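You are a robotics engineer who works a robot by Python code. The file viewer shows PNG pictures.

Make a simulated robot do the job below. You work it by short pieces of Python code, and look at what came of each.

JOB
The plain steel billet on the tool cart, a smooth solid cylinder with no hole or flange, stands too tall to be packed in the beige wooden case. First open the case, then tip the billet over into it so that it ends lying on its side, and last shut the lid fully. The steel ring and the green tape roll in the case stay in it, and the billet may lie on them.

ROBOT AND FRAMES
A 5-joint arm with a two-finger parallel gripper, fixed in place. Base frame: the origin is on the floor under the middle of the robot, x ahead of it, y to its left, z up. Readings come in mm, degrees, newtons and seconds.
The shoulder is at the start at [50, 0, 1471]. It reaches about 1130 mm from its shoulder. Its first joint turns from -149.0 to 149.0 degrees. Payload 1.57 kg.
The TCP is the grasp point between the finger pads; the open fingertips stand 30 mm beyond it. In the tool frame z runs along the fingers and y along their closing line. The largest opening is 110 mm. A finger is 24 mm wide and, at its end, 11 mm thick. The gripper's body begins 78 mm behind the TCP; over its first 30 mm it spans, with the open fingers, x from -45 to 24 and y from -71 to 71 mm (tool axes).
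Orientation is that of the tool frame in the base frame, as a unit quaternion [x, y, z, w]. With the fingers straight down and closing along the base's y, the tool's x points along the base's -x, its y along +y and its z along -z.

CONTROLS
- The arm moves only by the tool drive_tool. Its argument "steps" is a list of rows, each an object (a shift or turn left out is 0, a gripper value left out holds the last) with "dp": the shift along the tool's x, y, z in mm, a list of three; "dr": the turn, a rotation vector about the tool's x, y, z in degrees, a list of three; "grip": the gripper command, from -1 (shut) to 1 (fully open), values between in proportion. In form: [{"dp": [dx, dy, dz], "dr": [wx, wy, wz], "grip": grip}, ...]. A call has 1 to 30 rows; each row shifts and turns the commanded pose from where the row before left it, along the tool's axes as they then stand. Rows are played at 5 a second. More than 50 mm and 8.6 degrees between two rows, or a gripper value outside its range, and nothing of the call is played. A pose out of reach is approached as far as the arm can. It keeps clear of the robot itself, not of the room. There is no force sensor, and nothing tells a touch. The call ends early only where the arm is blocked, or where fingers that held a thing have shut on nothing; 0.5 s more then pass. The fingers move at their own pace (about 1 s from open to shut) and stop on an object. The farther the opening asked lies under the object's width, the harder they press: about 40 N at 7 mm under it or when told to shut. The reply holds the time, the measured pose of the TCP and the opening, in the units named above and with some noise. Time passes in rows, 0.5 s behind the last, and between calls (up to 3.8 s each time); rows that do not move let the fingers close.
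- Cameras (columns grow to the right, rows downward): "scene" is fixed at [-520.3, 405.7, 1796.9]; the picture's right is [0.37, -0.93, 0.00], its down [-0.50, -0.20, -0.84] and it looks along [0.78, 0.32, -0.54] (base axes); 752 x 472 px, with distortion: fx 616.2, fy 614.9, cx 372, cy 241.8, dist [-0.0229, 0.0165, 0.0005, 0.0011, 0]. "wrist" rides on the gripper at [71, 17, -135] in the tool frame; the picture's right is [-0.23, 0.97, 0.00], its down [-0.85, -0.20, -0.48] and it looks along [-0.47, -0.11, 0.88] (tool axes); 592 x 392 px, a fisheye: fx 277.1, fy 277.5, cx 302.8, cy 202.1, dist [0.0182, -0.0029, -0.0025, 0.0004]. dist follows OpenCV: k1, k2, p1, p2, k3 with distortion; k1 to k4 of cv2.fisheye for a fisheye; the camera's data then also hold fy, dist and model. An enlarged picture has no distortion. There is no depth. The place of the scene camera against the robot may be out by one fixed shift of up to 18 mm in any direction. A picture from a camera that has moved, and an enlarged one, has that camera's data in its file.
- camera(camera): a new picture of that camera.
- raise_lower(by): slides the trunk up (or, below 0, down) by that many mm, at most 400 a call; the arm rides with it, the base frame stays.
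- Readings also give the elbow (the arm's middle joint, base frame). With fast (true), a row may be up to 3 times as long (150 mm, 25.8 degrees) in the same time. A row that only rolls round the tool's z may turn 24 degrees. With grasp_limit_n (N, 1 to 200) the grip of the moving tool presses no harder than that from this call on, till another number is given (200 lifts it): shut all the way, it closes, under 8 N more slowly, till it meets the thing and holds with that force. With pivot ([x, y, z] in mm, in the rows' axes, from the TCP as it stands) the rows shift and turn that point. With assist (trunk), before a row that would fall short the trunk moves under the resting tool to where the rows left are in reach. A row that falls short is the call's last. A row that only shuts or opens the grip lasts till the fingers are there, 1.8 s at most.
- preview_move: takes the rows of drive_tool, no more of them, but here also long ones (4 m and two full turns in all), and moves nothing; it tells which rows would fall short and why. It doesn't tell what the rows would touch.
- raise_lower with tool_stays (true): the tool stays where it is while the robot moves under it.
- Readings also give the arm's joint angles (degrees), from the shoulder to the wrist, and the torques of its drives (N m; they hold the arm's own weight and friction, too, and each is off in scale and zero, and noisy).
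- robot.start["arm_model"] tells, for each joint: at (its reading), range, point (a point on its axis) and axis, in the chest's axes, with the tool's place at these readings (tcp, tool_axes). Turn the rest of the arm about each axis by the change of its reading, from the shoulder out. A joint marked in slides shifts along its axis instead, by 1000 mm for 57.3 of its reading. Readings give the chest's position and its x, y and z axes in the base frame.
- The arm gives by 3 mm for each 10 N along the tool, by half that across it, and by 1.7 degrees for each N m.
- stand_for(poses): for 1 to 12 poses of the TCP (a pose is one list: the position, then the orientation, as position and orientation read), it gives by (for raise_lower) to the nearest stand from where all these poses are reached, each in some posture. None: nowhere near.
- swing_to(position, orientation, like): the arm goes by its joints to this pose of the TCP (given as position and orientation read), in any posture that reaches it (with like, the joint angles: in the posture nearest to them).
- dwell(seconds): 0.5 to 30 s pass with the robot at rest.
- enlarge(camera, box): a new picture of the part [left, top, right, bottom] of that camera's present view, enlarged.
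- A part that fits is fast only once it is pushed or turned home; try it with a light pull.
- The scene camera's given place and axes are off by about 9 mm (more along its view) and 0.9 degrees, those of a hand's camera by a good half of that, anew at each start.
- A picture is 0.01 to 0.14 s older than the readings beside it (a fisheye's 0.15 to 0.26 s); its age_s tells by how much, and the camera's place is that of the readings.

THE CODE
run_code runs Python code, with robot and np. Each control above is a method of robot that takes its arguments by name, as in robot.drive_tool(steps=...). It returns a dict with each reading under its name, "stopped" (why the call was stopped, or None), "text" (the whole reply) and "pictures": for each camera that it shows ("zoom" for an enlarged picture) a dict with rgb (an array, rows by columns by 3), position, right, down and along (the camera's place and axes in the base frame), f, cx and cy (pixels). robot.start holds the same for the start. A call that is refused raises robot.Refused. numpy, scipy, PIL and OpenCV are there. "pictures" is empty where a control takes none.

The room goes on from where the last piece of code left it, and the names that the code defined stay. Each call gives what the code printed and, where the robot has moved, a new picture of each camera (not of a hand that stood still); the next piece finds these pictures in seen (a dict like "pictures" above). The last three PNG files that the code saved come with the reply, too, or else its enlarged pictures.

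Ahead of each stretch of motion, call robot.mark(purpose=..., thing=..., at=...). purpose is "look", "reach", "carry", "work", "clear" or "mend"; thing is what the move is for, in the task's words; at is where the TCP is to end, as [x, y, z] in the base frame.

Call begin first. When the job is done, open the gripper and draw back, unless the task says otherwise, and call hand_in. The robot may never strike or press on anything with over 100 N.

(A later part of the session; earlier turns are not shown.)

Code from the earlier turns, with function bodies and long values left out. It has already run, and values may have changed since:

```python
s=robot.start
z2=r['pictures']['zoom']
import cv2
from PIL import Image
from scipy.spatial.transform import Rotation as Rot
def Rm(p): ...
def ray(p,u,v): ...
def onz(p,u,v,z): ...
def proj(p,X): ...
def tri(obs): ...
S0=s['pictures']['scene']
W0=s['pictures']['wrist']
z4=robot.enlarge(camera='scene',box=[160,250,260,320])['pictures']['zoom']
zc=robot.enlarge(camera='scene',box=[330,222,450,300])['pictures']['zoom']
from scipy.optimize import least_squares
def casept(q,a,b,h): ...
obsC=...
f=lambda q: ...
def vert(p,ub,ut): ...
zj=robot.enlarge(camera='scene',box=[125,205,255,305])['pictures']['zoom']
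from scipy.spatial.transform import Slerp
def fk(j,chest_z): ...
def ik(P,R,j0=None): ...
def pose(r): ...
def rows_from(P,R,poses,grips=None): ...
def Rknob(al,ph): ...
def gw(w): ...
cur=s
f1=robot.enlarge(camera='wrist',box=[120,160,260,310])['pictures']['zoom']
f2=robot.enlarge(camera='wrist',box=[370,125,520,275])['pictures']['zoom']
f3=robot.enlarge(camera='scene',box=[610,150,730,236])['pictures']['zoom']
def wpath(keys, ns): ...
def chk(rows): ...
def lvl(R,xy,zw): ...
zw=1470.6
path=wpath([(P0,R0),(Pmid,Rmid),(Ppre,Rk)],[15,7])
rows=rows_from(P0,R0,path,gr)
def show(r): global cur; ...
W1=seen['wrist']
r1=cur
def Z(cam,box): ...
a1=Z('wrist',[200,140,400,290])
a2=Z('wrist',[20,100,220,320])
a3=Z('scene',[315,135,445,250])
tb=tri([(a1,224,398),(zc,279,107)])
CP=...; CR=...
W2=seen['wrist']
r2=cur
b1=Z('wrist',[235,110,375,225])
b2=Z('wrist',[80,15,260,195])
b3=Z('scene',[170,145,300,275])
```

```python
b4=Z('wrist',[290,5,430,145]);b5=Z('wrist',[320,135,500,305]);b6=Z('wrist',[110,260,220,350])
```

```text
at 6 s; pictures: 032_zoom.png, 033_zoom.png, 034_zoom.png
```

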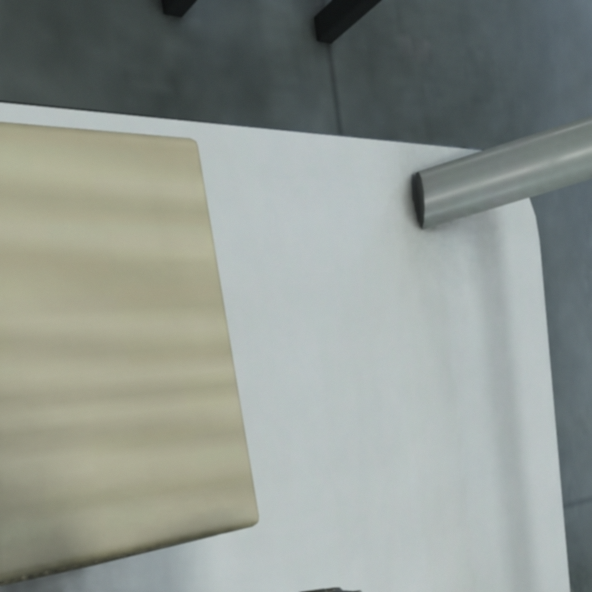

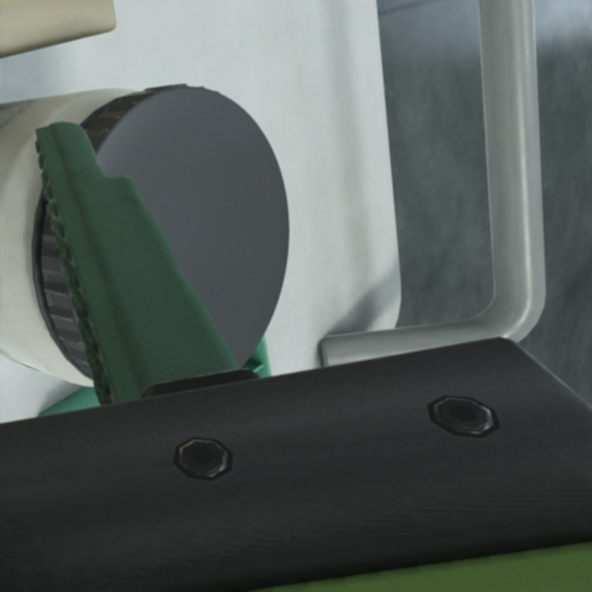

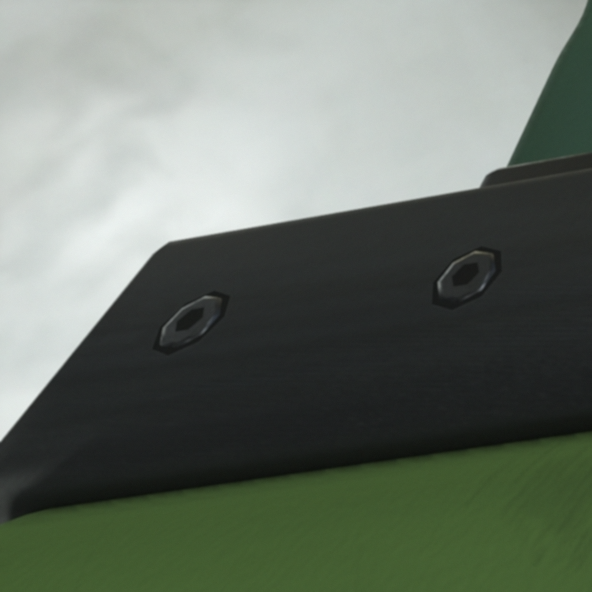

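```python
ST={0:s,1:r1,2:r2};WP={0:W0,1:W1,2:W2}
for k in ST:
    P,R=pose(ST[k]);Pf,Rf=fk(ST[k]['joint angles'],ST[k]['chest position'][2])
    print(k,P,Pf,R.T@(WP[k]['position']-P),Rf.T@(WP[k]['position']-Pf),np.round(Rot.from_matrix(R.T@Rm(WP[k]).T).as_rotvec(degrees=True),2).tolist())
tc0=np.mean([pose(ST[k])[1].T@(WP[k]['position']-pose(ST[k])[0]) for k in ST],0)
Rc0=Rot.from_matrix([pose(ST[k])[1].T@Rm(WP[k]).T for k in ST]).mean().as_matrix()
def toolpose(k):
    R=Rot.from_matrix(Rm(WP[k]).T@Rc0.T).as_matrix();return np.array(WP[k]['position'])-R@tc0,R
def cdir(p,u,v):
    d=np.linalg.solve(Rm(p).T,ray(p,u,v)[1]);return d/np.linalg.norm(d)
OB=[]  # (cam,stop,name,dir,sigma_mm)
def ob(cam,k,name,p,uv,sg=0.5): OB.append((cam,k,name,cdir(p,*uv),sg))
for k,p,uvs in ((0,f3,[(268,95),(336,105),(503,129),(573,139)]),(1,a3,[(286,128),(329,157),(431,228),(473,257)]),(2,b3,[(287,134),(325,166),(417,243),(455,275)])):
    for i,uv in enumerate(uvs): ob('s',k,('screw',i),p,uv,.4)
ob('w',0,('screw',0),f2,(364,500),.2);ob('w',0,('screw',1),f2,(80,548),.2);ob('w',2,('screw',2),b6,(467,276),.2);ob('w',2,('screw',3),b6,(190,321),.2)
for k,p,sx,sy,uv,sg in [(0,f1,1,-1,(448,110),.5),(0,f1,-1,-1,(489,208),.8),(0,f2,1,1,(59,154),.5),(0,f2,-1,1,(65,250),.8),(1,a1,1,-1,(163,192),.5),(1,a1,-1,-1,(192,275),1.5),(1,a1,1,1,(441,131),.5),(2,b1,1,-1,(147,335),.5),(2,b1,1,1,(412,277),.5)]:
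    ob('w',k,('tip',sx,sy),p,uv,sg)
for k,p,sy,uv in [(0,f3,-1,(507,437)),(0,f3,1,(163,378)),(1,a3,1,(189,355)),(1,a3,-1,(310,441)),(2,b3,1,(214,353)),(2,b3,-1,(285,415))]:
    ob('s',k,('tip',1,sy),p,uv,1.)
for p,kk,uv in obsC: ob('s',0,('case',)+kk,p,uv,.8)
for p,kk,uv in [(b2,(0,0,2),(101,132)),(b2,(1,0,2),(262,546)),(b4,(0,1,2),(197,139)),(b4,(1,1,2),(260,525))]: ob('w',2,('case',)+kk,p,uv,.8)
PT={'knob':[130,976,1180],'billet':[387,767,1178],'knurl':[355,679,1175],'cone':[242,679,1168],'blk2':[352,569,1164],'blk1':[131,680,1162]}
for n,(k,p,uv,sg),(p2,uv2) in [('billet',(1,a1,(224,398),.7),(zc,(279,107))),('knurl',(1,a2,(498,362),.5),(zc,(510.5,230))),('cone',(1,a2,(410,137),.5),(z2,(307.5,209.5))),('blk2',(1,a2,(229,447),.5),(z2,(494.5,166))),('blk1',(1,W1,(110,8),1.2),(z2,(248,314))),('knob',(2,b1,(116,261),.6),(z4,(307,270)))]:
    ob('w',k,('pt',n),p,uv,sg);ob('s',0,('pt',n),p2,uv2,.6)
def BA(verbose=True,extra=None):
    V={'st':([0,0,0],[12]*3),'sr':([0,0,0],[.9]*3),'wt':([0,0,0],[4]*3),'wr':([0,0,0],[.5]*3),
       'screw':([14,47,26,-88],[20]*4),'tip':([12,0,30],[.7,1,1]),'case':([4,858,0.5,117,233,110,93,1078],[100]*8)}
    for k in ST: V['p%s'%k]=([0]*6,[.5]*3+[.08]*3)
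    for n in PT: V[n]=(PT[n],[100]*3)
    if extra: V.update(extra)
    x0=np.concatenate([np.array(v[0],float) for v in V.values()]);sg=np.concatenate([v[1] for v in V.values()])
    TP={k:toolpose(k) for k in ST}
    def un(x):
        d={};i=0
        for n,v in V.items(): d[n]=x[i:i+len(v[0])];i+=len(v[0])
        return d
    def res(x,full=False):
        d=un(x);out=[];T={}
        for k in ST:
            e=d['p%s'%k];T[k]=(TP[k][0]+e[:3],TP[k][1]@Rot.from_rotvec(e[3:],degrees=True).as_matrix())
        Rs=Rm(S0).T@Rot.from_rotvec(d['sr'],degrees=True).as_matrix();Rw=Rc0@Rot.from_rotvec(d['wr'],degrees=True).as_matrix()
        for cam,k,n,dr,s_ in OB:
            P,R=T[k];X=wpt(d,n,P,R,k)
            if cam=='s': o_,Rc=S0['position']+d['st'],Rs
            else: o_,Rc=P+R@(tc0+d['wt']),R@Rw
            v=Rc.T@(X-o_);e=v-dr*np.dot(v,dr);out.append(e if full else e/s_)
        if full: return out,T,Rs,Rw
        return np.r_[np.concatenate(out),(x-x0)/sg]
    o=least_squares(res,x0);d=un(o.x);sd=un(np.sqrt(np.diag(np.linalg.inv(o.jac.T@o.jac))))
    e,T,Rs,Rw=res(o.x,True)
    if verbose:
        for n in d:
            if not (n[0]=='p' and n[1:].isdigit()): print(n,np.round(d[n],2).tolist(),'+-',sd[n])
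        print('cost',o.cost,[(b[:3],round(float(np.linalg.norm(x)),1)) for b,x in zip(OB,e) if np.linalg.norm(x)>1.8*b[4]])
    d['T']=T;d['Rs']=Rs;d['Rw']=Rw
    return d
def cpt(c,a,b,z):
    y=np.radians(c[2]);return np.array([c[0]+np.cos(y)*a-np.sin(y)*b,c[1]+np.sin(y)*a+np.cos(y)*b,c[7]+z])
def wpt(d,n,P,R,k):
    if n[0]=='screw': q=d['screw'];return P+R@np.array([q[0],[q[1],q[2],-q[2],-q[1]][n[1]],q[3]])
    if n[0]=='tip': q=d['tip'];return P+R@np.array([q[0]*n[1],n[2]*(ST[k]['width']/2+q[1]),q[2]])
    if n[0]=='case': c=d['case'];return cpt(c,n[1]*c[3],n[2]*c[4],[0,c[6],c[5]][n[3]])
    return d[n[1]]
D=BA()
def fix(p,cam):
    q=dict(p)
    if cam=='s':
        Rc=Rm(p).T@Rot.from_rotvec(D['sr'],degrees=True).as_matrix();q['position']=p['position']+D['st']
    else:
        Rc=Rm(p).T@Rot.from_rotvec(D['wr'],degrees=True).as_matrix();q['position']=p['position']+Rm(p).T@Rc0.T@D['wt']
    q['right'],q['down'],q['along']=Rc.T;return q
print(Rm(b1)-Rm(W2))
```

```text
0 [ 613.6  265.2 1232.6] [ 613.8  265.2 1232.8] [  69.4   18.1 -137.3] [  69.6   18.2 -137.1] [-20.51, -25.61, 100.77]
1 [ 321.1  770.1 1266. ] [ 322.1  770.1 1265.4] [  69.9   18.5 -135.7] [  71.    18.7 -136.1] [-20.28, -25.71, 100.63]
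2 [ 152.9  958.3 1283.8] [ 153.6  959.  1283. ] [  71.7   18.2 -136.4] [  72.7   17.9 -137.2] [-20.3, -25.73, 100.77]
st [-15.63, -8.82, 8.1] +- [2.  3.7 3.5]
sr [0.26, -0.23, 0.47] +- [0.2 0.2 0.1]
wt [0.57, -3.32, 6.16] +- [1.  0.3 1.1]
wr [0.64, 0.11, -0.14] +- [0.3 0.2 0.1]
screw [23.35, 45.96, 25.17, -87.12] +- [0.8 0.2 0.1 1.1]
tip [11.56, 0.79, 29.64] +- [0.3 0.2 1. ]
case [-5.91, 860.21, -0.01, 118.1, 237.82, 111.1, 93.03, 1085.04] +- [0.9 0.9 0.2 0.6 1.  0.9 1.  1.6]
knob [122.12, 978.99, 1188.88] +- [0.9 1.2 1.6]
billet [374.5, 765.02, 1189.32] +- [1.5 0.9 1.9]
knurl [349.98, 680.31, 1179.14] +- [1.  0.7 1.5]
cone [239.82, 680.71, 1169.07] +- [0.8 0.8 1.3]
blk2 [349.57, 570.73, 1162.57] +- [1.1 0.8 1.4]
blk1 [129.39, 681.37, 1161.47] +- [1.2 1.1 1.5]
cost 10.704031869600733 []
[[0. 0. 0.]
 [0. 0. 0.]
 [0. 0. 0.]]
at 6 s; pictures: none, as the robot has not moved
```

```python
def fitcirc(obs,x0):
    def f(q): return [np.linalg.norm(onz(p,u,v,q[2])[:2]-q[:2])-q[3] for p,uvs in obs for u,v in uvs]
    o=least_squares(f,x0);return o.x,o.fun
print(fitcirc([(fix(zj,'s'),[(188,135),(230,76),(350,42),(440,60),(465,92),(400,155),(270,178)]),(fix(b5,'w'),[(200,88),(255,123),(289,230),(270,330),(130,112)])],[200,1060,1250,50]))
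kb=fix(b1,'w');print('knob dia',np.linalg.norm(onz(kb,83,266,1189)-onz(kb,149,256,1189)),onz(kb,118,275,1189),onz(kb,116,261,1189),'edge',onz(kb,140,211,1195),onz(kb,50,231,1195))
print(66/kb['f']*np.dot(D['knob']-kb['position'],kb['along']))
def Qy(t): return Rot.from_rotvec([0,-t,0],degrees=True).as_matrix()
def lidpose(th,al,zw,K,H,GK):
    Q=Qy(th);k=H+Q@(K-H)
    def f(ph):
        R=Q@Rknob(al,ph[0]);return [(k-R@GK-237.9*R[:,2])[2]-zw]
    ph=least_squares(f,[50.]).x[0];R=Q@Rknob(al,ph);return k-R@GK,R,ph
K=D['knob'].copy();c=D['case'];H=cpt(c,-0.5,c[4]/2,c[6]+.5);print(K,H)
GK=np.array([5.,0,21.5])
for zw_ in (1395,1410):
  for th in range(0,121,10):
    al=np.interp(th,[0,25,120],[15,10,10])
    P,R,ph=lidpose(th,al,zw_,K,H,GK);j,W,rad=ik(P,R);print(th,round(ph),P,W,j,round(rad))
```

```text
(array([ 183.7, 1050.8, 1261. ,   49.2]), array([-0.2, -0.6, -0.4, -0.9,  0.7, -0.4, -0.2,  0.5, -0.1, -0.1,  1.5,
        0.3]))
knob dia 15.195799475623915 [ 124.9  979.1 1189. ] [ 122.   979.5 1189. ] edge [ 113.1  984.9 1195. ] [ 113.2  964.8 1195. ]
13.959156184973065
[ 122.1  979.  1188.9] [  -6.4  979.1 1178.6]
0 34 [ 132.5  968.  1205. ] [ 194.1  838.8 1395.1] [-80.3   0.    0.   19.   23.5 -60.6  69.4] 851
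10 46 [ 125.5  964.8 1226.4] [ 150.2  798.7 1395.1] [-82.9   0.    0.   16.3  14.9 -47.2  67.4] 805
20 53 [ 115.1  962.9 1246.7] [ 109.5  776.9 1395.1] [-85.6   0.    0.   14.8   3.3 -38.6  68.9] 779
30 58 [ 101.8  961.8 1265.5] [  74.7  764.  1395.1] [-88.2   0.    0.   14.   -9.1 -33.4  71.5] 764
40 61 [  85.8  961.2 1282.1] [  45.   755.7 1395. ] [-90.4   0.    0.   13.5 -20.5 -30.4  73.2] 756
50 63 [  66.9  960.8 1296.1] [  13.3  751.1 1395. ] [-92.8   0.    0.   13.3 -32.8 -29.6  75.8] 752
60 64 [  45.4  960.8 1307. ] [ -24.3  751.  1395. ] [-95.7   0.    0.   13.4 -45.7 -32.   79.2] 755
70 59 [  20.9  961.6 1314.6] [ -79.2  761.3 1395. ] [-99.6   0.    0.   14.4 -58.7 -40.6  83.3] 772
80 28 [ -10.3  969.3 1318.6] [-206.   857.6 1395. ] [-106.6    0.     0.    21.5  -70.8  -77.6   90.7] 895
90 50 [ -29.7  963.4 1315.7] [-180.4  783.9 1357.1] [-106.4    0.     0.    17.   -78.1  -57.    83.4] 817
100 164 [ -21.2  973.3 1315.3] [ 193.3  907.7 1395. ] [-81.    0.    0.   22.9  70.2 -82.4 -90.2] 919
110 127 [ -51.5  962.7 1308.1] [  66.4  775.2 1395. ] [-88.8   0.    0.   14.6  54.5 -39.  -78.1] 775
120 122 [ -74.6  961.7 1297.6] [  11.5  762.4 1395. ] [-92.9   0.    0.   13.9  37.9 -31.3 -70.1] 763
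0 27 [ 132.5  970.  1206.2] [ 194.1  863.9 1410.1] [-80.5   0.    0.   20.4  21.  -66.6  72.5] 876
10 41 [ 125.3  966.1 1227.5] [ 147.5  815.  1410.1] [-83.2   0.    0.   17.2  12.3 -51.7  70.4] 821
20 48 [ 114.7  964.  1247.9] [ 104.   790.1 1410.1] [-86.1   0.    0.   15.6   0.4 -42.9  72.3] 792
30 53 [ 101.1  962.8 1266.7] [  66.1  776.1 1410.1] [-88.8   0.    0.   14.7 -12.3 -38.1  75.3] 776
40 56 [  84.8  962.1 1283.3] [  32.4  767.6 1410.1] [-91.3   0.    0.   14.2 -24.2 -35.7  77.6] 768
50 57 [  65.5  961.9 1297.3] [  -4.6  764.3 1410. ] [-94.1   0.    0.   14.1 -36.7 -36.2  80.7] 766
60 56 [  43.4  962.2 1308.2] [ -50.3  768.5 1410. ] [-97.4   0.    0.   14.6 -49.2 -40.9  84.1] 775
70 46 [  17.7  964.3 1315.8] [-120.4  794.9 1410. ] [-102.1    0.     0.    16.8  -61.1  -55.    88. ] 813
80 0 [ -12.7  979.  1319. ] [-236.4  979.  1400.4] [-106.3    0.     0.    28.6  -69.2 -105.3   95.7] 1020
90 50 [ -29.7  963.4 1315.7] [-180.4  783.9 1357.1] [-106.4    0.     0.    17.   -78.1  -57.    83.4] 817
100 180 [ -20.4  979.  1315.4] [ 203.3  979.  1396.8] [-81.1   0.    0.   27.   69.8 -98.3 -93.1] 991
110 141 [ -48.3  966.1 1309.3] [ 107.7  817.1 1410. ] [-86.    0.    0.   17.1  58.7 -54.7 -84.5] 819
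120 130 [ -72.6  963.5 1298.8] [  37.5  784.2 1410. ] [-90.9   0.    0.   15.1  43.9 -40.5 -77.3] 784
at 6 s; pictures: none, as the robot has not moved
```

```python
GK=np.array([6.5,0,23.]);ZW=1402.
Pg,Rg,ph=lidpose(0,14,ZW,K,H,GK);print(Pg,ph)
def interp(Pa,Ra,Pb,Rb,n):
    sl=Slerp([0,1],Rot.from_matrix([Ra,Rb]));out=[]
    Wa,Wb=Pa-237.9*Ra[:,2],Pb-237.9*Rb[:,2]
    for t in np.linspace(0,1,n+1)[1:]:
        R=sl(t).as_matrix();P=Pa+(Pb-Pa)*t;P[2]=(Wa+(Wb-Wa)*t)[2]+237.9*R[2,2];out.append((P,R))
    return out
def go(path,grips=None,**kw):
    global CP,CR
    rows=rows_from(CP,CR,path,grips);r=robot.drive_tool(steps=rows,**kw);show(r);CP,CR=path[-1][0].copy(),path[-1][1]
    P,R=pose(r);print('err',P-CP,Rot.from_matrix(CR.T@R).as_rotvec(degrees=True),r['stopped']);return r
def trunk(by):
    global CP
    r=robot.raise_lower(by=float(by));show(r);CP=CP+[0,0,by];P,R=pose(r);print('err',P-CP,Rot.from_matrix(CR.T@R).as_rotvec(degrees=True),r['stopped']);return r
def mark(p,t,at): robot.mark(purpose=p,thing=t,at=[float(x) for x in at])
mark('reach',"knob of the wooden case's lid",Pg)
go(interp(CP,CR,lvl(Rg,Pg[:2],zw),Rg,3),[gw(32),gw(28),gw(28)])
trunk(-48)
```

```text
[ 134.   968.  1206.5] 32.09840053949614
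time_s: 7.6
position: [136.8, 968.2, 1275.8]
orientation: [-0.033, 0.953, 0.276, -0.119]
width: 27.8
joint angles: [-80.3, 0.0, 0.0, 19.4, 21.9, -62.0, 70.7]
joint torques: [-0.26, -0.07, 0.03, -0.1, 0.48, 0.58, -0.02]
elbow: [179.4, 746.5, 1470.1]
joints allow a turn about the tool's z of: [0.0, 0.0]
trunk travel left (down, up): [-966.0, 4.0]
chest position: [-0.4, 0.1, 1470.7]
chest axes: [[1.0, 0.0, 0.0002], [0.0, 1.0, 0.0], [-0.0002, 0.0, 1.0]]
err [2.8 0.2 0.7] [-0.2  0.2  0.1] None
time_s: 8.7
position: [135.6, 970.7, 1228.6]
orientation: [-0.034, 0.953, 0.275, -0.119]
width: 27.8
joint angles: [-80.3, 0.0, 0.0, 19.4, 21.8, -62.0, 70.8]
joint torques: [0.23, -0.06, 0.03, -0.21, 0.43, 0.56, 0.01]
elbow: [176.1, 748.9, 1422.6]
trunk travel left (down, up): [-918.0, 52.0]
chest position: [-0.7, 0.7, 1422.4]
chest axes: [[1.0, 0.0, 0.0002], [0.0, 1.0, -0.0001], [-0.0002, 0.0001, 1.0]]
err [1.6 2.7 1.5] [-0.1  0.2  0. ] None
at 9 s; pictures: scene, wrist
```

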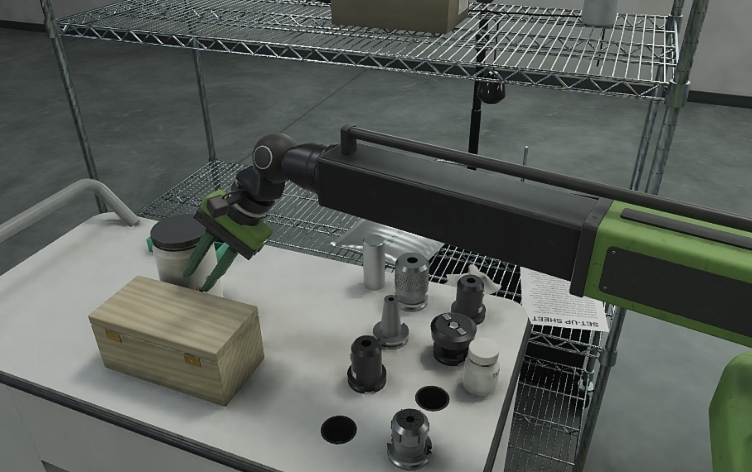

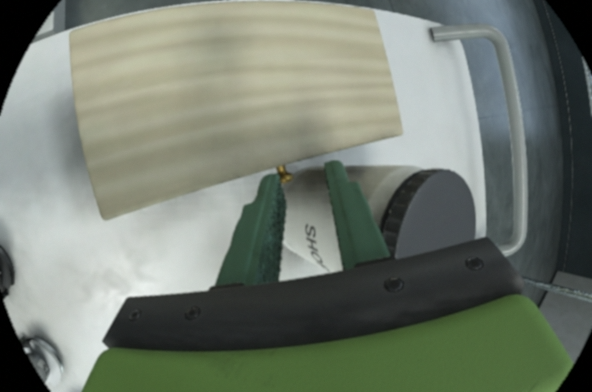

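```python
ST[3]=cur;WP[3]=seen['wrist']
c1=Z('wrist',[250,135,355,215]);c2=Z('scene',[165,205,285,305]);c3=Z('wrist',[55,20,200,230]);
print(toolpose(3)[0],fk(cur['joint angles'],1422.6)[0])
```

```text
[ 134.8  969.6 1227.9] [ 136.6  969.5 1227.6]
at 9 s; pictures: 038_zoom.png, 039_zoom.png, 040_zoom.png
```

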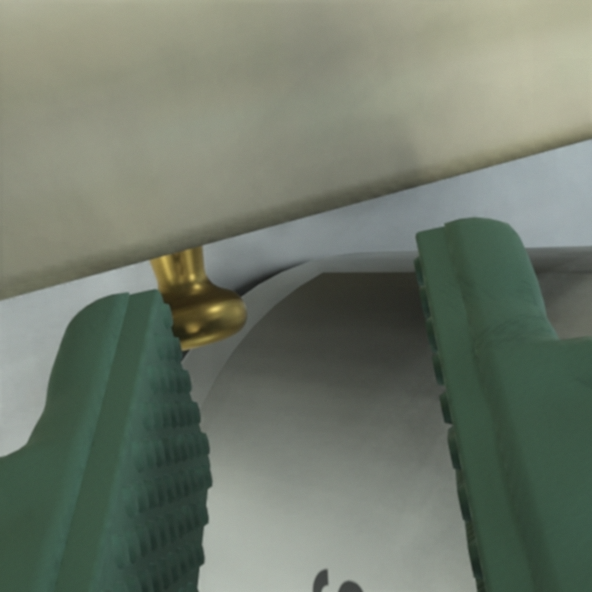

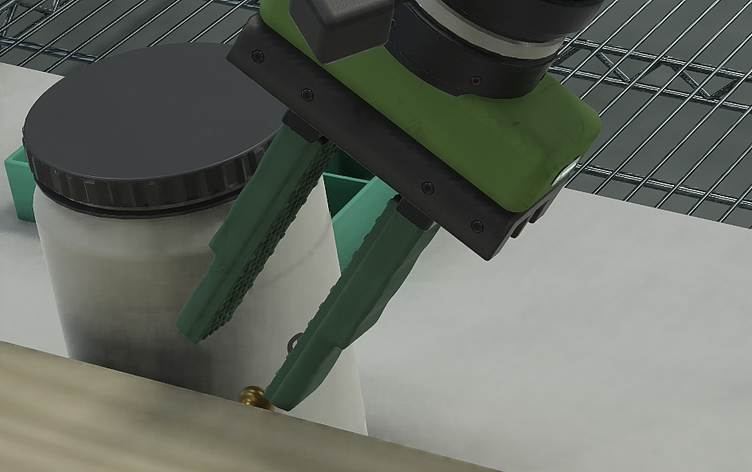

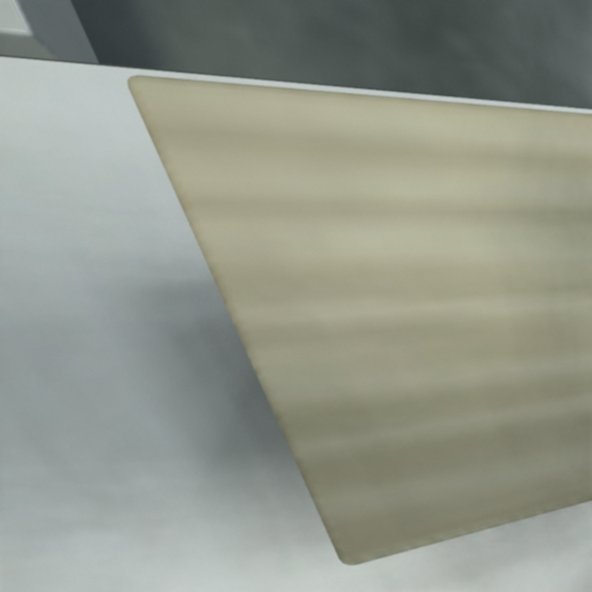

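```python
for i,uv in enumerate([(258,56),(307,94),(428,188),(477,226)]): ob('s',3,('screw',i),c2,uv,.4)
ob('s',3,('tip',1,1),c2,(197,344),1.);ob('s',3,('tip',1,-1),c2,(266,397),1.)
ob('w',3,('tip',1,-1),c1,(159,289),.5);ob('w',3,('tip',1,1),c1,(415,233),.5)
ob('w',3,('pt','knob'),c1,(198,323),.5)
ob('w',3,('case',0,0,2),c3,(126,75),.8);ob('w',3,('case',1,0,2),c3,(343,566),.8)
D=BA();P,R=D['T'][3];print(P,'knob in tool',R.T@(D['knob']-P),'needed shift',D['knob']-(P+R@GK))
kb=fix(c1,'w');print(onz(kb,300,219,1194.5),onz(kb,100,272,1194.5))
```

```text
st [-15.63, -8.93, 8.99] +- [1.9 3.2 3.4]
sr [0.22, -0.24, 0.47] +- [0.2 0.2 0.1]
wt [1.05, -3.33, 6.02] +- [0.9 0.3 1. ]
wr [0.53, 0.15, -0.13] +- [0.2 0.1 0.1]
screw [23.72, 45.96, 25.2, -87.33] +- [0.8 0.2 0.1 1. ]
tip [11.59, 0.88, 29.73] +- [0.3 0.2 1. ]
case [-5.25, 861.06, 0.0, 117.94, 238.24, 111.17, 93.27, 1083.97] +- [0.7 0.8 0.2 0.5 0.9 0.9 1.  1.4]
knob [122.37, 979.03, 1188.51] +- [0.7 0.9 1.4]
billet [374.76, 765.18, 1189.05] +- [1.5 0.9 1.8]
knurl [349.97, 680.27, 1179.11] +- [1.  0.7 1.5]
cone [239.73, 680.75, 1169.07] +- [0.8 0.8 1.3]
blk2 [349.44, 570.65, 1162.66] +- [1.1 0.7 1.4]
blk1 [129.38, 681.46, 1161.4] +- [1.1 1.1 1.5]
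cost 19.322252120198613 [(('w', 3, ('case', 0, 0, 2)), 1.8)]
[ 134.4  969.2 1228.1] knob in tool [  2.2 -12.8  40.5] needed shift [ -0.1  -1.2 -22. ]
[ 113.2  992.5 1194.5] [ 112.9  965.9 1194.5]
at 9 s; pictures: none, as the robot has not moved
```

```python
go([(CP+[0,-4,0],CR)])
trunk(-22)
ST[4]=cur;WP[4]=robot.camera(camera='wrist')['pictures']['wrist']
d1=Z('wrist',[250,135,355,215]);d2=Z('scene',[165,225,285,310])
```

```text
time_s: 9.5
position: [136.5, 966.1, 1228.5]
orientation: [-0.034, 0.953, 0.275, -0.119]
width: 27.8
joint angles: [-80.3, 0.0, 0.0, 19.2, 21.9, -62.1, 70.7]
joint torques: [0.3, -0.05, 0.02, 0.22, 0.43, 0.49, 0.03]
elbow: [177.6, 743.3, 1423.4]
joints allow a turn about the tool's z of: [100.0, -240.0]
trunk travel left (down, up): [-918.0, 52.0]
chest position: [-0.7, 0.7, 1422.7]
chest axes: [[1.0, 0.0, 0.0002], [0.0, 1.0, -0.0002], [-0.0002, 0.0002, 1.0]]
err [2.5 2.1 1.4] [-0.1  0.2  0. ] None
time_s: 10.3
position: [135.7, 965.4, 1205.9]
orientation: [-0.034, 0.953, 0.276, -0.119]
width: 27.8
joint angles: [-80.3, 0.0, 0.0, 19.2, 21.9, -62.0, 70.7]
joint torques: [-0.08, -0.07, 0.04, -0.29, 0.48, 0.58, 0.01]
elbow: [177.5, 744.3, 1401.6]
trunk travel left (down, up): [-896.0, 74.0]
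chest position: [1.0, 0.9, 1402.3]
chest axes: [[1.0, 0.0, 0.0002], [0.0, 1.0, -0.0002], [-0.0002, 0.0002, 1.0]]
err [1.7 1.4 0.8] [-0.2  0.2  0. ] None
at 10 s; pictures: scene, wrist, 044_zoom.png, 045_zoom.png
```

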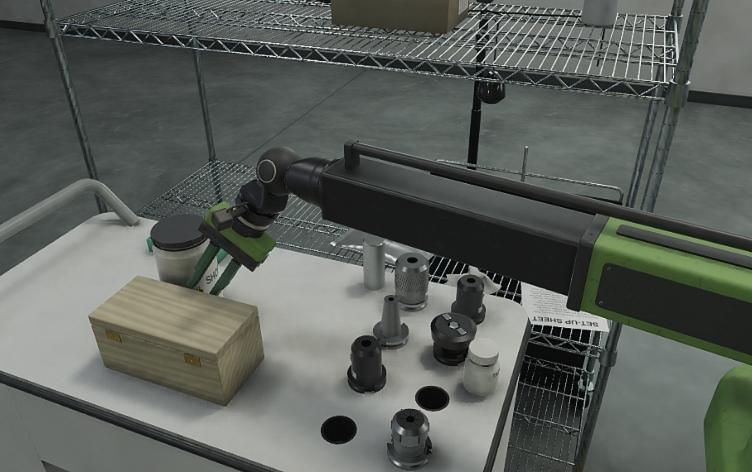

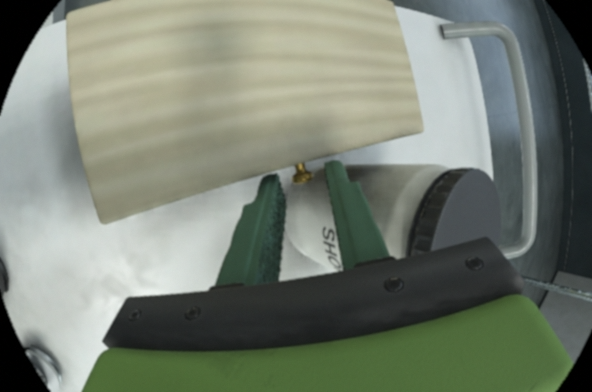

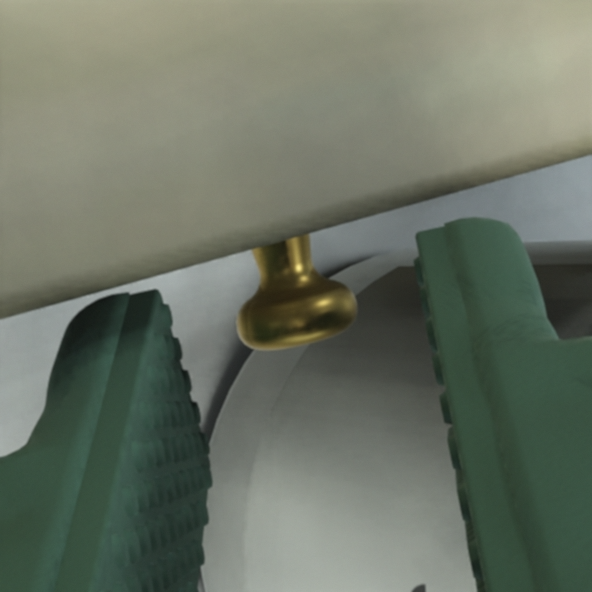

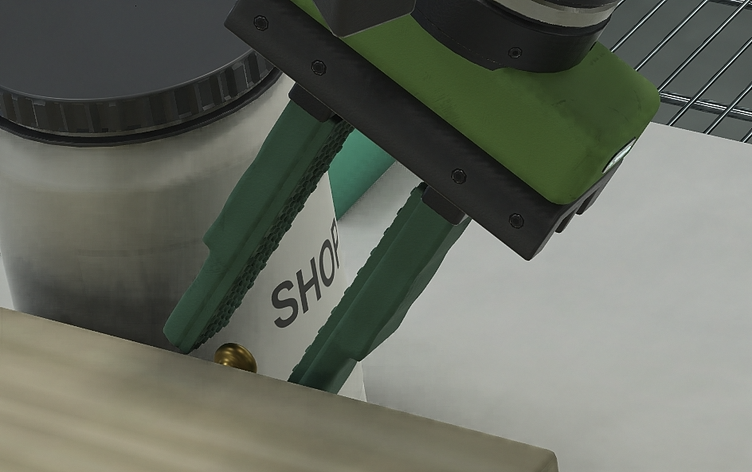

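```python
for i,uv in enumerate([(261,22),(319,67),(459,176),(516,220)]): ob('s',4,('screw',i),d2,uv,.4)
ob('s',4,('tip',1,1),d2,(187,355),1.)
ob('w',4,('pt','knob'),d1,(297,317),.4)
D=BA(False);P,R=D['T'][4];print(P,CP,'knob',D['knob'],'in tool',R.T@(D['knob']-P),'needed shift',D['knob']-(P+R@GK),D['case'])
K=D['knob'].copy();c=D['case'];H=cpt(c,-0.5,c[4]/2,c[6]+.5);H[1]=K[1];OFF=CP-P;print(K,H,OFF)
ZW=(P-237.9*R[:,2])[2];print(ZW)
def lidpose2(th,wx,zw,K,H,GK):
    Q=Qy(th);k=H+Q@(K-H)
    def f(q):
        R=Q@Rknob(*q);W=k-R@GK-237.9*R[:,2];return [W[2]-zw,W[0]-wx]
    q=least_squares(f,[15,50.]).x;R=Q@Rknob(*q);return k-R@GK,R,q
from scipy.interpolate import PchipInterpolator
wx0=(K-R@GK-237.9*R[:,2])[0]
WX=PchipInterpolator([0,20,40,60,80,100,130],[wx0,108,40,-15,-60,-105,-170])
for th in range(0,131,10):
    P_,R_,q=lidpose2(th,float(WX(th)),ZW,K,H,GK);j,W,rad=ik(P_,R_);print(th,q,P_,W,j,round(rad))
```

```text
[ 136.3  966.3 1205.3] [ 134.   964.  1205.1] knob [ 123.   978.3 1188.2] in tool [ 7.7  1.  23.6] needed shift [-1.3  1.   0.3] [  -4.9  860.8   -0.   117.8  237.9  111.    93.1 1084.1]
[ 123.   978.3 1188.2] [  -5.3  978.3 1177.8] [-2.3 -2.3 -0.3]
1400.20110035463
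0 [14.3 32.4] [ 134.9  967.2 1205.6] [ 193.6  843.5 1400.3] [-80.3   0.    0.   19.2  22.  -61.9  70.6] 856
10 [12.3 44.1] [ 127.6  963.6 1227.1] [ 148.5  801.7 1400.3] [-83.    0.    0.   16.5  13.1 -48.3  69. ] 808
20 [10.6 51.2] [ 117.1  961.6 1247.6] [ 108.   779.2 1400.3] [-85.8   0.    0.   15.    1.7 -39.9  70.5] 781
30 [ 9.6 55.9] [ 103.4  960.4 1266.5] [  72.1  766.1 1400.3] [-88.4   0.    0.   14.1 -10.9 -34.9  73.3] 766
40 [ 9.5 59.3] [  87.   959.7 1283.2] [  40.   757.9 1400.3] [-90.8   0.    0.   13.6 -23.  -32.3  75.8] 758
50 [10.2 62. ] [  68.2  959.3 1297.2] [  11.1  752.5 1400.2] [-93.    0.    0.   13.4 -33.4 -31.2  76.6] 754
60 [11.8 64.6] [  47.5  959.2 1308.2] [ -15.   748.8 1400.2] [-95.    0.    0.   13.3 -41.2 -30.9  74.9] 752
70 [14.  67.5] [  25.4  959.2 1315.8] [ -38.1  745.9 1400.2] [-96.7   0.    0.   13.2 -46.2 -30.8  70.3] 751
80 [16.7 70.7] [   2.4  959.3 1319.7] [ -60.   744.2 1400.2] [-98.4   0.    0.   13.3 -49.2 -31.2  63.6] 752
90 [19.7 74.1] [ -21.1  959.6 1320. ] [ -82.6  744.2 1400.2] [-100.1    0.     0.    13.5  -50.8  -32.3   55.4] 756
100 [23.  78.1] [ -44.2  960.1 1316.4] [-105.   745.8 1400.2] [-101.8    0.     0.    13.8  -50.9  -34.    45.6] 762
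110 [26.5 83.1] [ -66.5  960.8 1309.2] [-127.   749.4 1400.2] [-103.3    0.     0.    14.3  -49.7  -36.3   34.1] 770
120 [30.  89.4] [ -87.2  961.6 1298.4] [-148.7  755.5 1400.2] [-104.7    0.     0.    15.   -47.7  -39.5   21.3] 781
130 [33.1 97.3] [-105.8  962.7 1284.5] [-170.   764.9 1400.2] [-106.1    0.     0.    15.8  -45.2  -43.6    7.4] 796
at 10 s; pictures: none, as the robot has not moved
```

```python
WX=PchipInterpolator([0,20,40,60,80,100,130],[wx0,108,38,-25,-82,-135,-200])
def lp(th):
    P_,R_,q=lidpose2(th,float(WX(th)),ZW,K,H,GK);return P_+OFF,R_
p0=lp(0)
arc=[lp(t) for t in (1.5,4,8,12,17,22,27,32,37,42,46)]
pv=robot.preview_move(steps=rows_from(CP,CR,[p0]+arc+[lp(t) for t in range(50,121,10)]));print(pv['text'])
if 'would fall' not in pv['text']:
    r=go([p0,p0],[gw(22),-1],grasp_limit_n=10)
    e1=Z('wrist',[250,135,355,215])
    if 9<r['width']<17:
        mark('work',"lid of the wooden case",lp(100)[0])
        go(arc)
        e2=Z('wrist',[250,135,355,215]);e3=Z('scene',[70,200,290,410])
```

```text
would fall short: row 15, 16, 17, 18, 19, 20 (row 15: the arm would meet the robot's body; short by 23.0 mm and 9.0 degrees; no clear posture reaches the last pose from here; with assist the robot looks for a place from which the rows are in reach)
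at 10 s; pictures: scene, wrist
```

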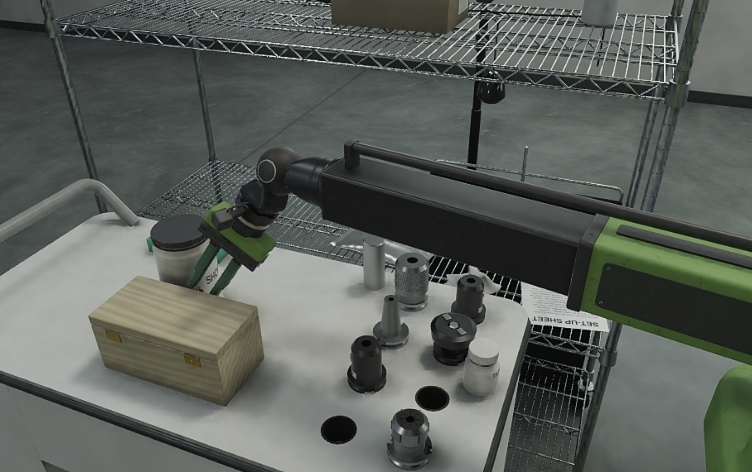

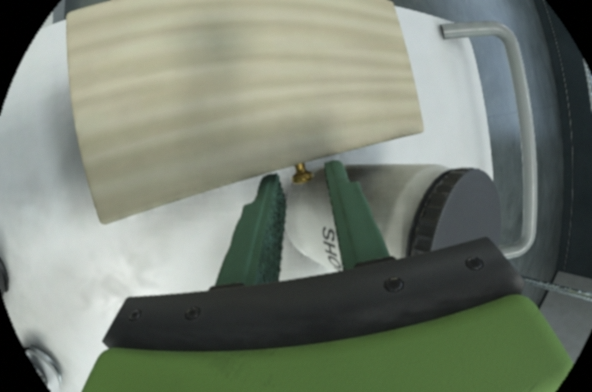

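```python
j,W,rad=ik(CP,CR)
for sl in (j[3],14):
    path=[]
    angs=[-84,-88,-92,-94,-95,-96,-97,-98,-99,-100,-102,-104,-106,-110]
    for a in angs:
        jj=j.copy();jj[0]=a;jj[3]=sl;path.append(fk(jj,W[2]))
    path=[(P_,Rot.from_matrix(R_).as_matrix()) for P_,R_ in path]
    print(sl,robot.preview_move(steps=rows_from(CP,CR,path))['text'])
```

```text
19.076809248156504 would fall short: row 7, 8, 9, 10, 11, 12, 13, 14 (row 7: the arm would meet the robot's body; short by 16.0 mm and 1.0 degrees; no clear posture reaches the last pose from here; with assist the robot looks for a place from which the rows are in reach)
14 would fall short: row 7, 8, 9, 10, 11, 12, 13, 14 (row 7: the arm would meet the robot's body; short by 14.0 mm and 1.0 degrees; no clear posture reaches the last pose from here; with assist the robot looks for a place from which the rows are in reach)
at 10 s; pictures: scene, wrist
```

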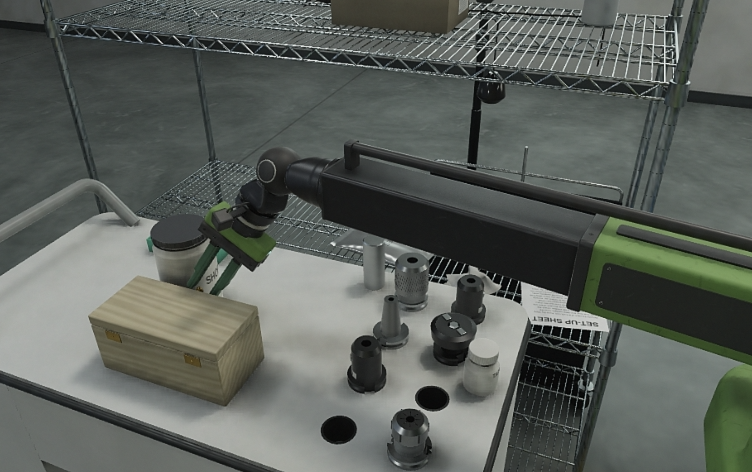

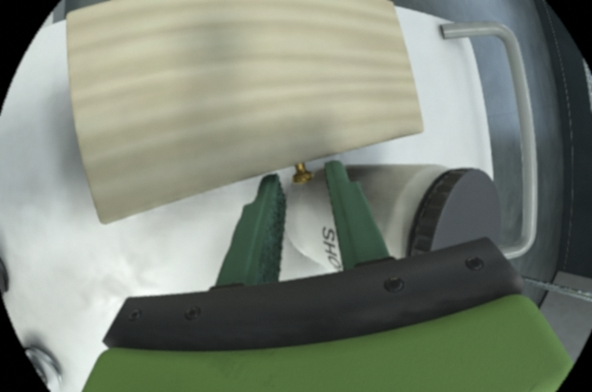

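```python
WX=PchipInterpolator([0,20,40,60,80,100,130],[wx0,110,45,4,-14,-18,-20])
for th in range(0,131,10):
    P_,R_,q=lidpose2(th,float(WX(th)),ZW,K,H,GK);j,W,rad=ik(P_,R_);print(th,q,P_,W,j,round(rad),'cam',P_+R_@tc0)
p0=lp(0)
arc=[lp(t) for t in (1.5,4,8,12,17,22,27,32,37,42,46)]
pv=robot.preview_move(steps=rows_from(CP,CR,[p0]+arc+[lp(t) for t in range(50,131,5)]));print(pv['text'])
if 'would fall' not in pv['text']:
    r=go([p0,p0],[gw(22),-1],grasp_limit_n=8)
    e1=Z('wrist',[250,135,355,215])
    if 9<r['width']<17:
        mark('work',"lid of the wooden case",lp(100)[0])
        go(arc)
        e2=Z('wrist',[250,135,355,215]);e3=Z('scene',[70,200,290,410])
```

```text
0 [14.3 32.4] [ 134.9  967.2 1205.6] [ 193.6  843.5 1400.3] [-80.3   0.    0.   19.2  22.  -61.9  70.6] 856 cam [ 100.5  902.4 1341.7]
10 [12.5 44.1] [ 127.7  963.6 1227.1] [ 149.3  801.8 1400.3] [-82.9   0.    0.   16.5  13.4 -48.4  68.8] 808 cam [  68.4  873.4 1337.7]
20 [11.  51.3] [ 117.2  961.6 1247.6] [ 110.   779.2 1400.3] [-85.6   0.    0.   15.    2.5 -39.9  69.7] 781 cam [  40.5  857.9 1332.8]
30 [10.1 56.2] [ 103.6  960.4 1266.5] [  74.6  765.7 1400.3] [-88.2   0.    0.   14.1  -9.7 -34.8  72.2] 766 cam [  16.1  848.7 1327.7]
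40 [10.3 60. ] [  87.4  959.7 1283.2] [  45.   756.9 1400.3] [-90.4   0.    0.   13.6 -20.5 -31.7  73.4] 757 cam [  -4.1  841.6 1322.8]
50 [11.7 63.8] [  69.1  959.3 1297.2] [  21.3  750.1 1400.2] [-92.2   0.    0.   13.2 -28.4 -29.5  71.7] 751 cam [ -19.9  834.6 1318.1]
60 [13.9 68.4] [  49.1  959.  1308.2] [   4.   744.2 1400.2] [-93.5   0.    0.   12.9 -32.4 -27.3  65.8] 746 cam [ -31.   826.9 1313.5]
70 [16.4 74.2] [  28.   958.8 1315.7] [  -7.3  739.2 1400.2] [-94.4   0.    0.   12.7 -31.7 -24.7  54.8] 741 cam [ -36.9  818.7 1308.7]
80 [18.6 81.4] [   6.1  958.8 1319.7] [ -14.   735.7 1400.2] [-95.    0.    0.   12.5 -26.1 -22.1  38.4] 739 cam [ -38.   811.5 1304. ]
90 [19.7 89.8] [ -15.8  958.8 1320. ] [ -16.6  734.8 1400.2] [-95.2   0.    0.   12.5 -14.7 -20.4  15.6] 738 cam [ -34.5  806.7 1299.8]
100 [19.4 98.6] [ -37.4  959.  1316.4] [ -18.   737.1 1400.2] [-95.3   0.    0.   12.6  -0.8 -20.6  -9.7] 740 cam [ -29.   805.9 1296.7]
110 [ 17.7 107.4] [ -57.9  959.3 1309.2] [ -19.   742.8 1400.2] [-95.3   0.    0.   12.9  11.6 -23.  -33.3] 746 cam [ -23.   809.4 1294.7]
120 [ 14.5 115.8] [ -76.7  959.7 1298.6] [ -19.7  752.2 1400.2] [-95.3   0.    0.   13.5  20.3 -27.1 -52.4] 755 cam [ -17.6  817.  1293.6]
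130 [ 10.  123.7] [ -93.3  960.4 1285. ] [ -20.   765.5 1400.2] [-95.2   0.    0.   14.2  25.6 -32.5 -67.2] 769 cam [ -13.2  828.4 1292.7]
every row is in reach
time_s: 11.6
position: [134.9, 966.4, 1207.5]
orientation: [-0.034, 0.952, 0.281, -0.12]
width: 13.5
joint angles: [-80.3, 0.0, 0.0, 19.1, 22.2, -61.5, 70.6]
joint torques: [-0.18, -0.08, 0.02, -2.06, -0.08, -0.48, 0.05]
elbow: [178.7, 740.7, 1403.1]
joints allow a turn about the tool's z of: [100.0, -240.0]
trunk travel left (down, up): [-896.0, 74.0]
chest position: [1.0, 0.9, 1402.4]
chest axes: [[1.0, 0.0, 0.0002], [0.0, 1.0, -0.0002], [-0.0002, 0.0002, 1.0]]
err [2.2 1.5 2.1] [-0.5  0.   0. ] None
time_s: 14.3
position: [77.2, 957.8, 1294.5]
orientation: [-0.243, 0.817, 0.455, 0.257]
width: 13.5
joint angles: [-91.6, 0.0, 0.0, 13.2, -26.2, -30.4, 73.6]
joint torques: [-1.9, -0.05, 0.04, 0.67, 0.06, 1.2, 0.0]
elbow: [28.1, 651.9, 1402.0]
joints allow a turn about the tool's z of: [100.0, -240.0]
trunk travel left (down, up): [-896.0, 74.0]
chest position: [1.3, 0.6, 1402.6]
chest axes: [[1.0, 0.0, 0.0], [0.0, 1.0, 0.0001], [0.0, -0.0001, 1.0]]
err [2.8 0.7 2.8] [ 0.1 -0.2  0.4] None
at 14 s; pictures: scene, wrist, 054_zoom.png, 056_zoom.png, 057_zoom.png
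```

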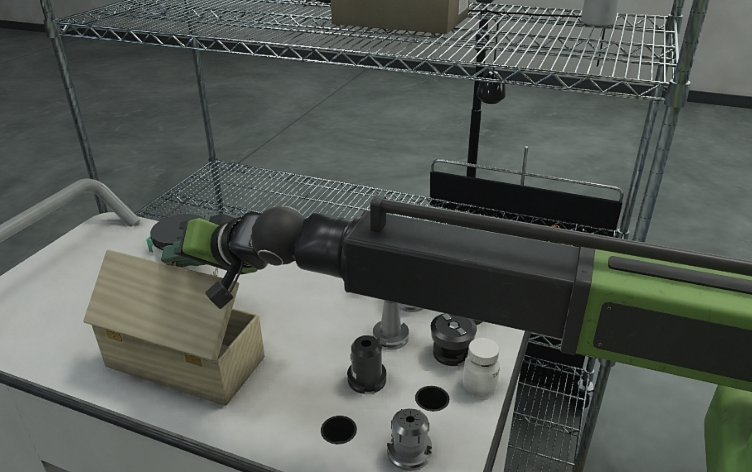

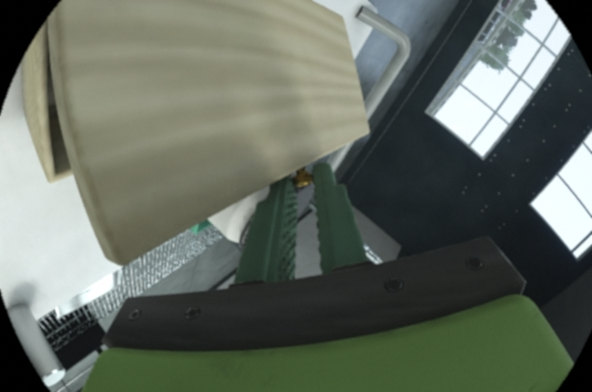

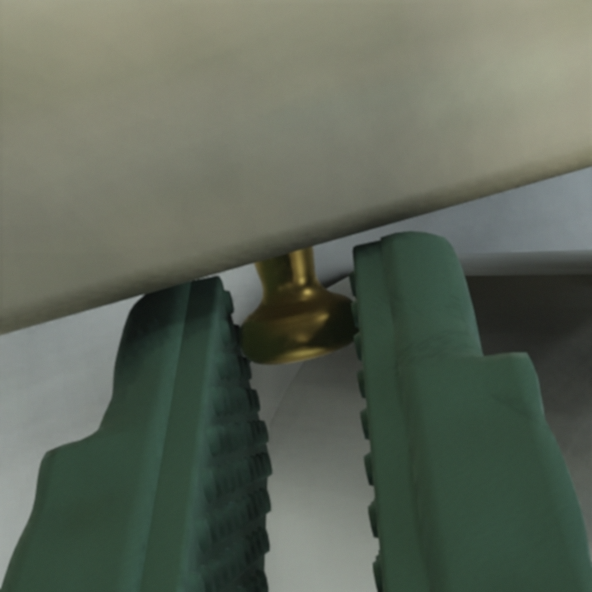

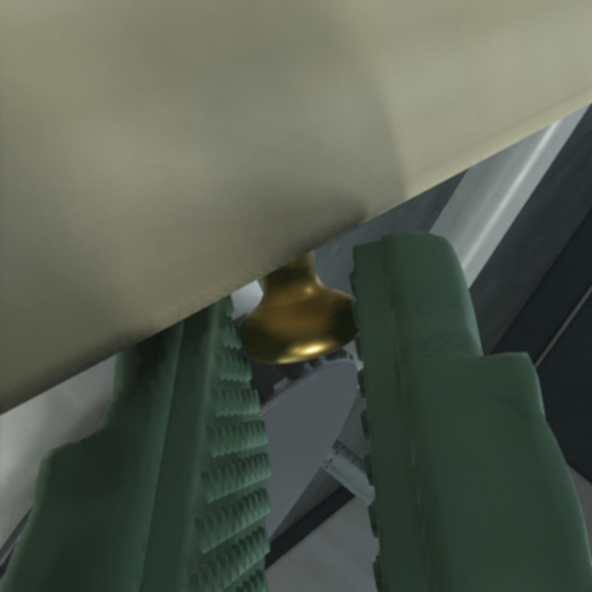

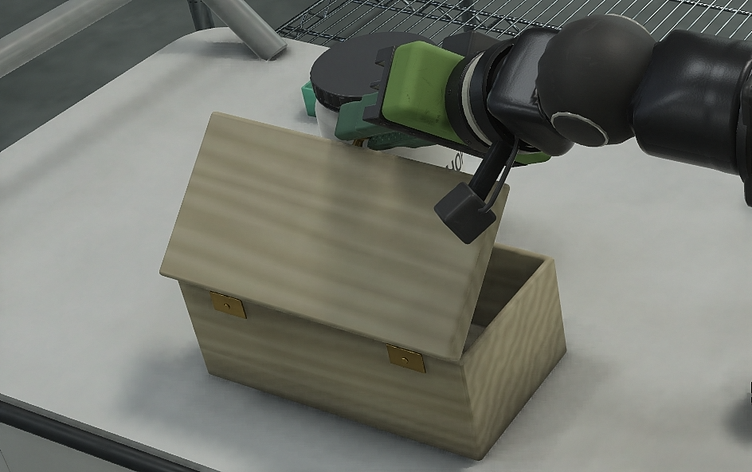

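```python
def overlay(p,cam,th,name,c=None,extra=[]):
    c=D['case'] if c is None else c
    q=fix(p,cam);im=np.ascontiguousarray(p['rgb']).copy()
    def ln(A,B,col):
        uv=proj(q,np.linspace(A,B,12));cv2.polylines(im,[np.round(uv*16).astype(np.int32)],False,col,1,cv2.LINE_AA,4)
    cs=[(0,0),(1,0),(1,1),(0,1)]
    def lid(a,b,z):
        v=Qy(th)@np.array([a*c[3]+.5,0,z-c[6]-.5]);return cpt(c,v[0]-.5,b*c[4],v[2]+c[6]+.5)
    for i in range(4):
        (a,b),(a2,b2)=cs[i],cs[(i+1)%4]
        for z in (0,c[6]): ln(cpt(c,a*c[3],b*c[4],z),cpt(c,a2*c[3],b2*c[4],z),(255,0,0))
        for z in (c[6]+1,c[5]): ln(lid(a,b,z),lid(a2,b2,z),(0,80,255))
    for A,B in extra: ln(A,B,(0,255,0))
    Image.fromarray(im).save(name)
overlay(e3,'s',46,'o1.png');overlay(seen['wrist'],'w',46,'o2.png')
q=fix(e3,'s');print([onz(q,*uv,D['case'][7]) for uv in [(210,374),(479,460),(567,351)]])
```

```text
[array([  -3.3, 1097.9, 1084.1]), array([  -2. ,  863. , 1084.1]), array([ 115.6,  861.6, 1084.1])]
at 14 s; pictures: o1.png, o2.png
```

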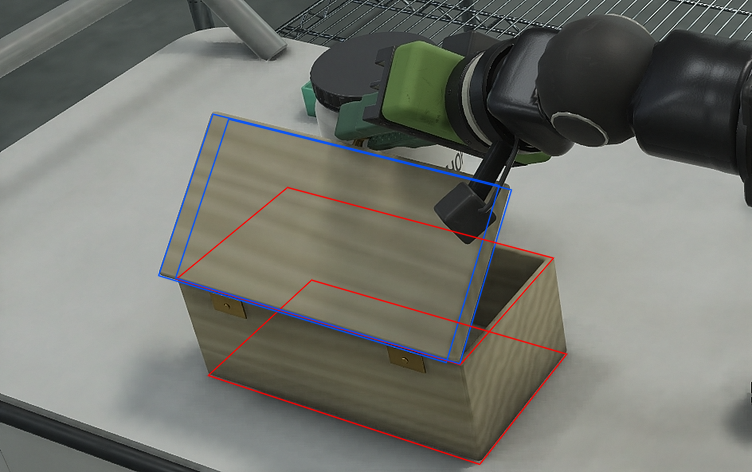

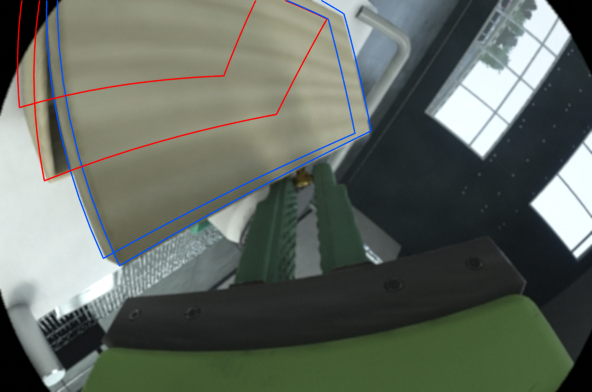

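```python
def lp(th,dk=np.zeros(3),gk=None):
    P_,R_,q=lidpose2(th,float(WX(th)),ZW,K+dk,H+dk,GK if gk is None else gk);return P_+OFF,R_
DK=np.array([0.5,0,-2.])
ths=[49,54,59,64,69,73,77,81,84.5,88,91,93]
arc=[lp(t,DK*min(1,(t-46)/25)) for t in ths];print(chk(rows_from(CP,CR,arc)))
go(arc)
e2=Z('wrist',[250,135,355,215]);e3=Z('scene',[50,200,290,410]);overlay(e3,'s',93,'o1.png');Image.fromarray(e2['rgb']).save('o2.png');Image.fromarray(e3['rgb']).save('o3.png')
```

```text
(np.float64(11.220645522048962), np.float64(5.590433321904605))
time_s: 17.4
position: [-23.8, 956.0, 1319.7]
orientation: [0.602, -0.556, -0.398, -0.412]
width: 13.5
joint angles: [-95.3, 0.0, 0.0, 12.4, -10.8, -20.6, 8.3]
joint torques: [1.16, -0.1, 0.0, 2.46, -0.08, 0.79, -0.02]
elbow: [-9.1, 632.0, 1398.7]
joints allow a turn about the tool's z of: [160.0, -180.0]
trunk travel left (down, up): [-896.0, 74.0]
chest position: [-1.2, -0.4, 1400.6]
chest axes: [[1.0, 0.0, 0.0003], [0.0, 1.0, 0.0004], [-0.0003, -0.0004, 1.0]]
err [ 0.3 -0.7  2.5] [-0.  -0.3 -0.1] None
at 17 s; pictures: scene, wrist, o1.png, o2.png, o3.png
```

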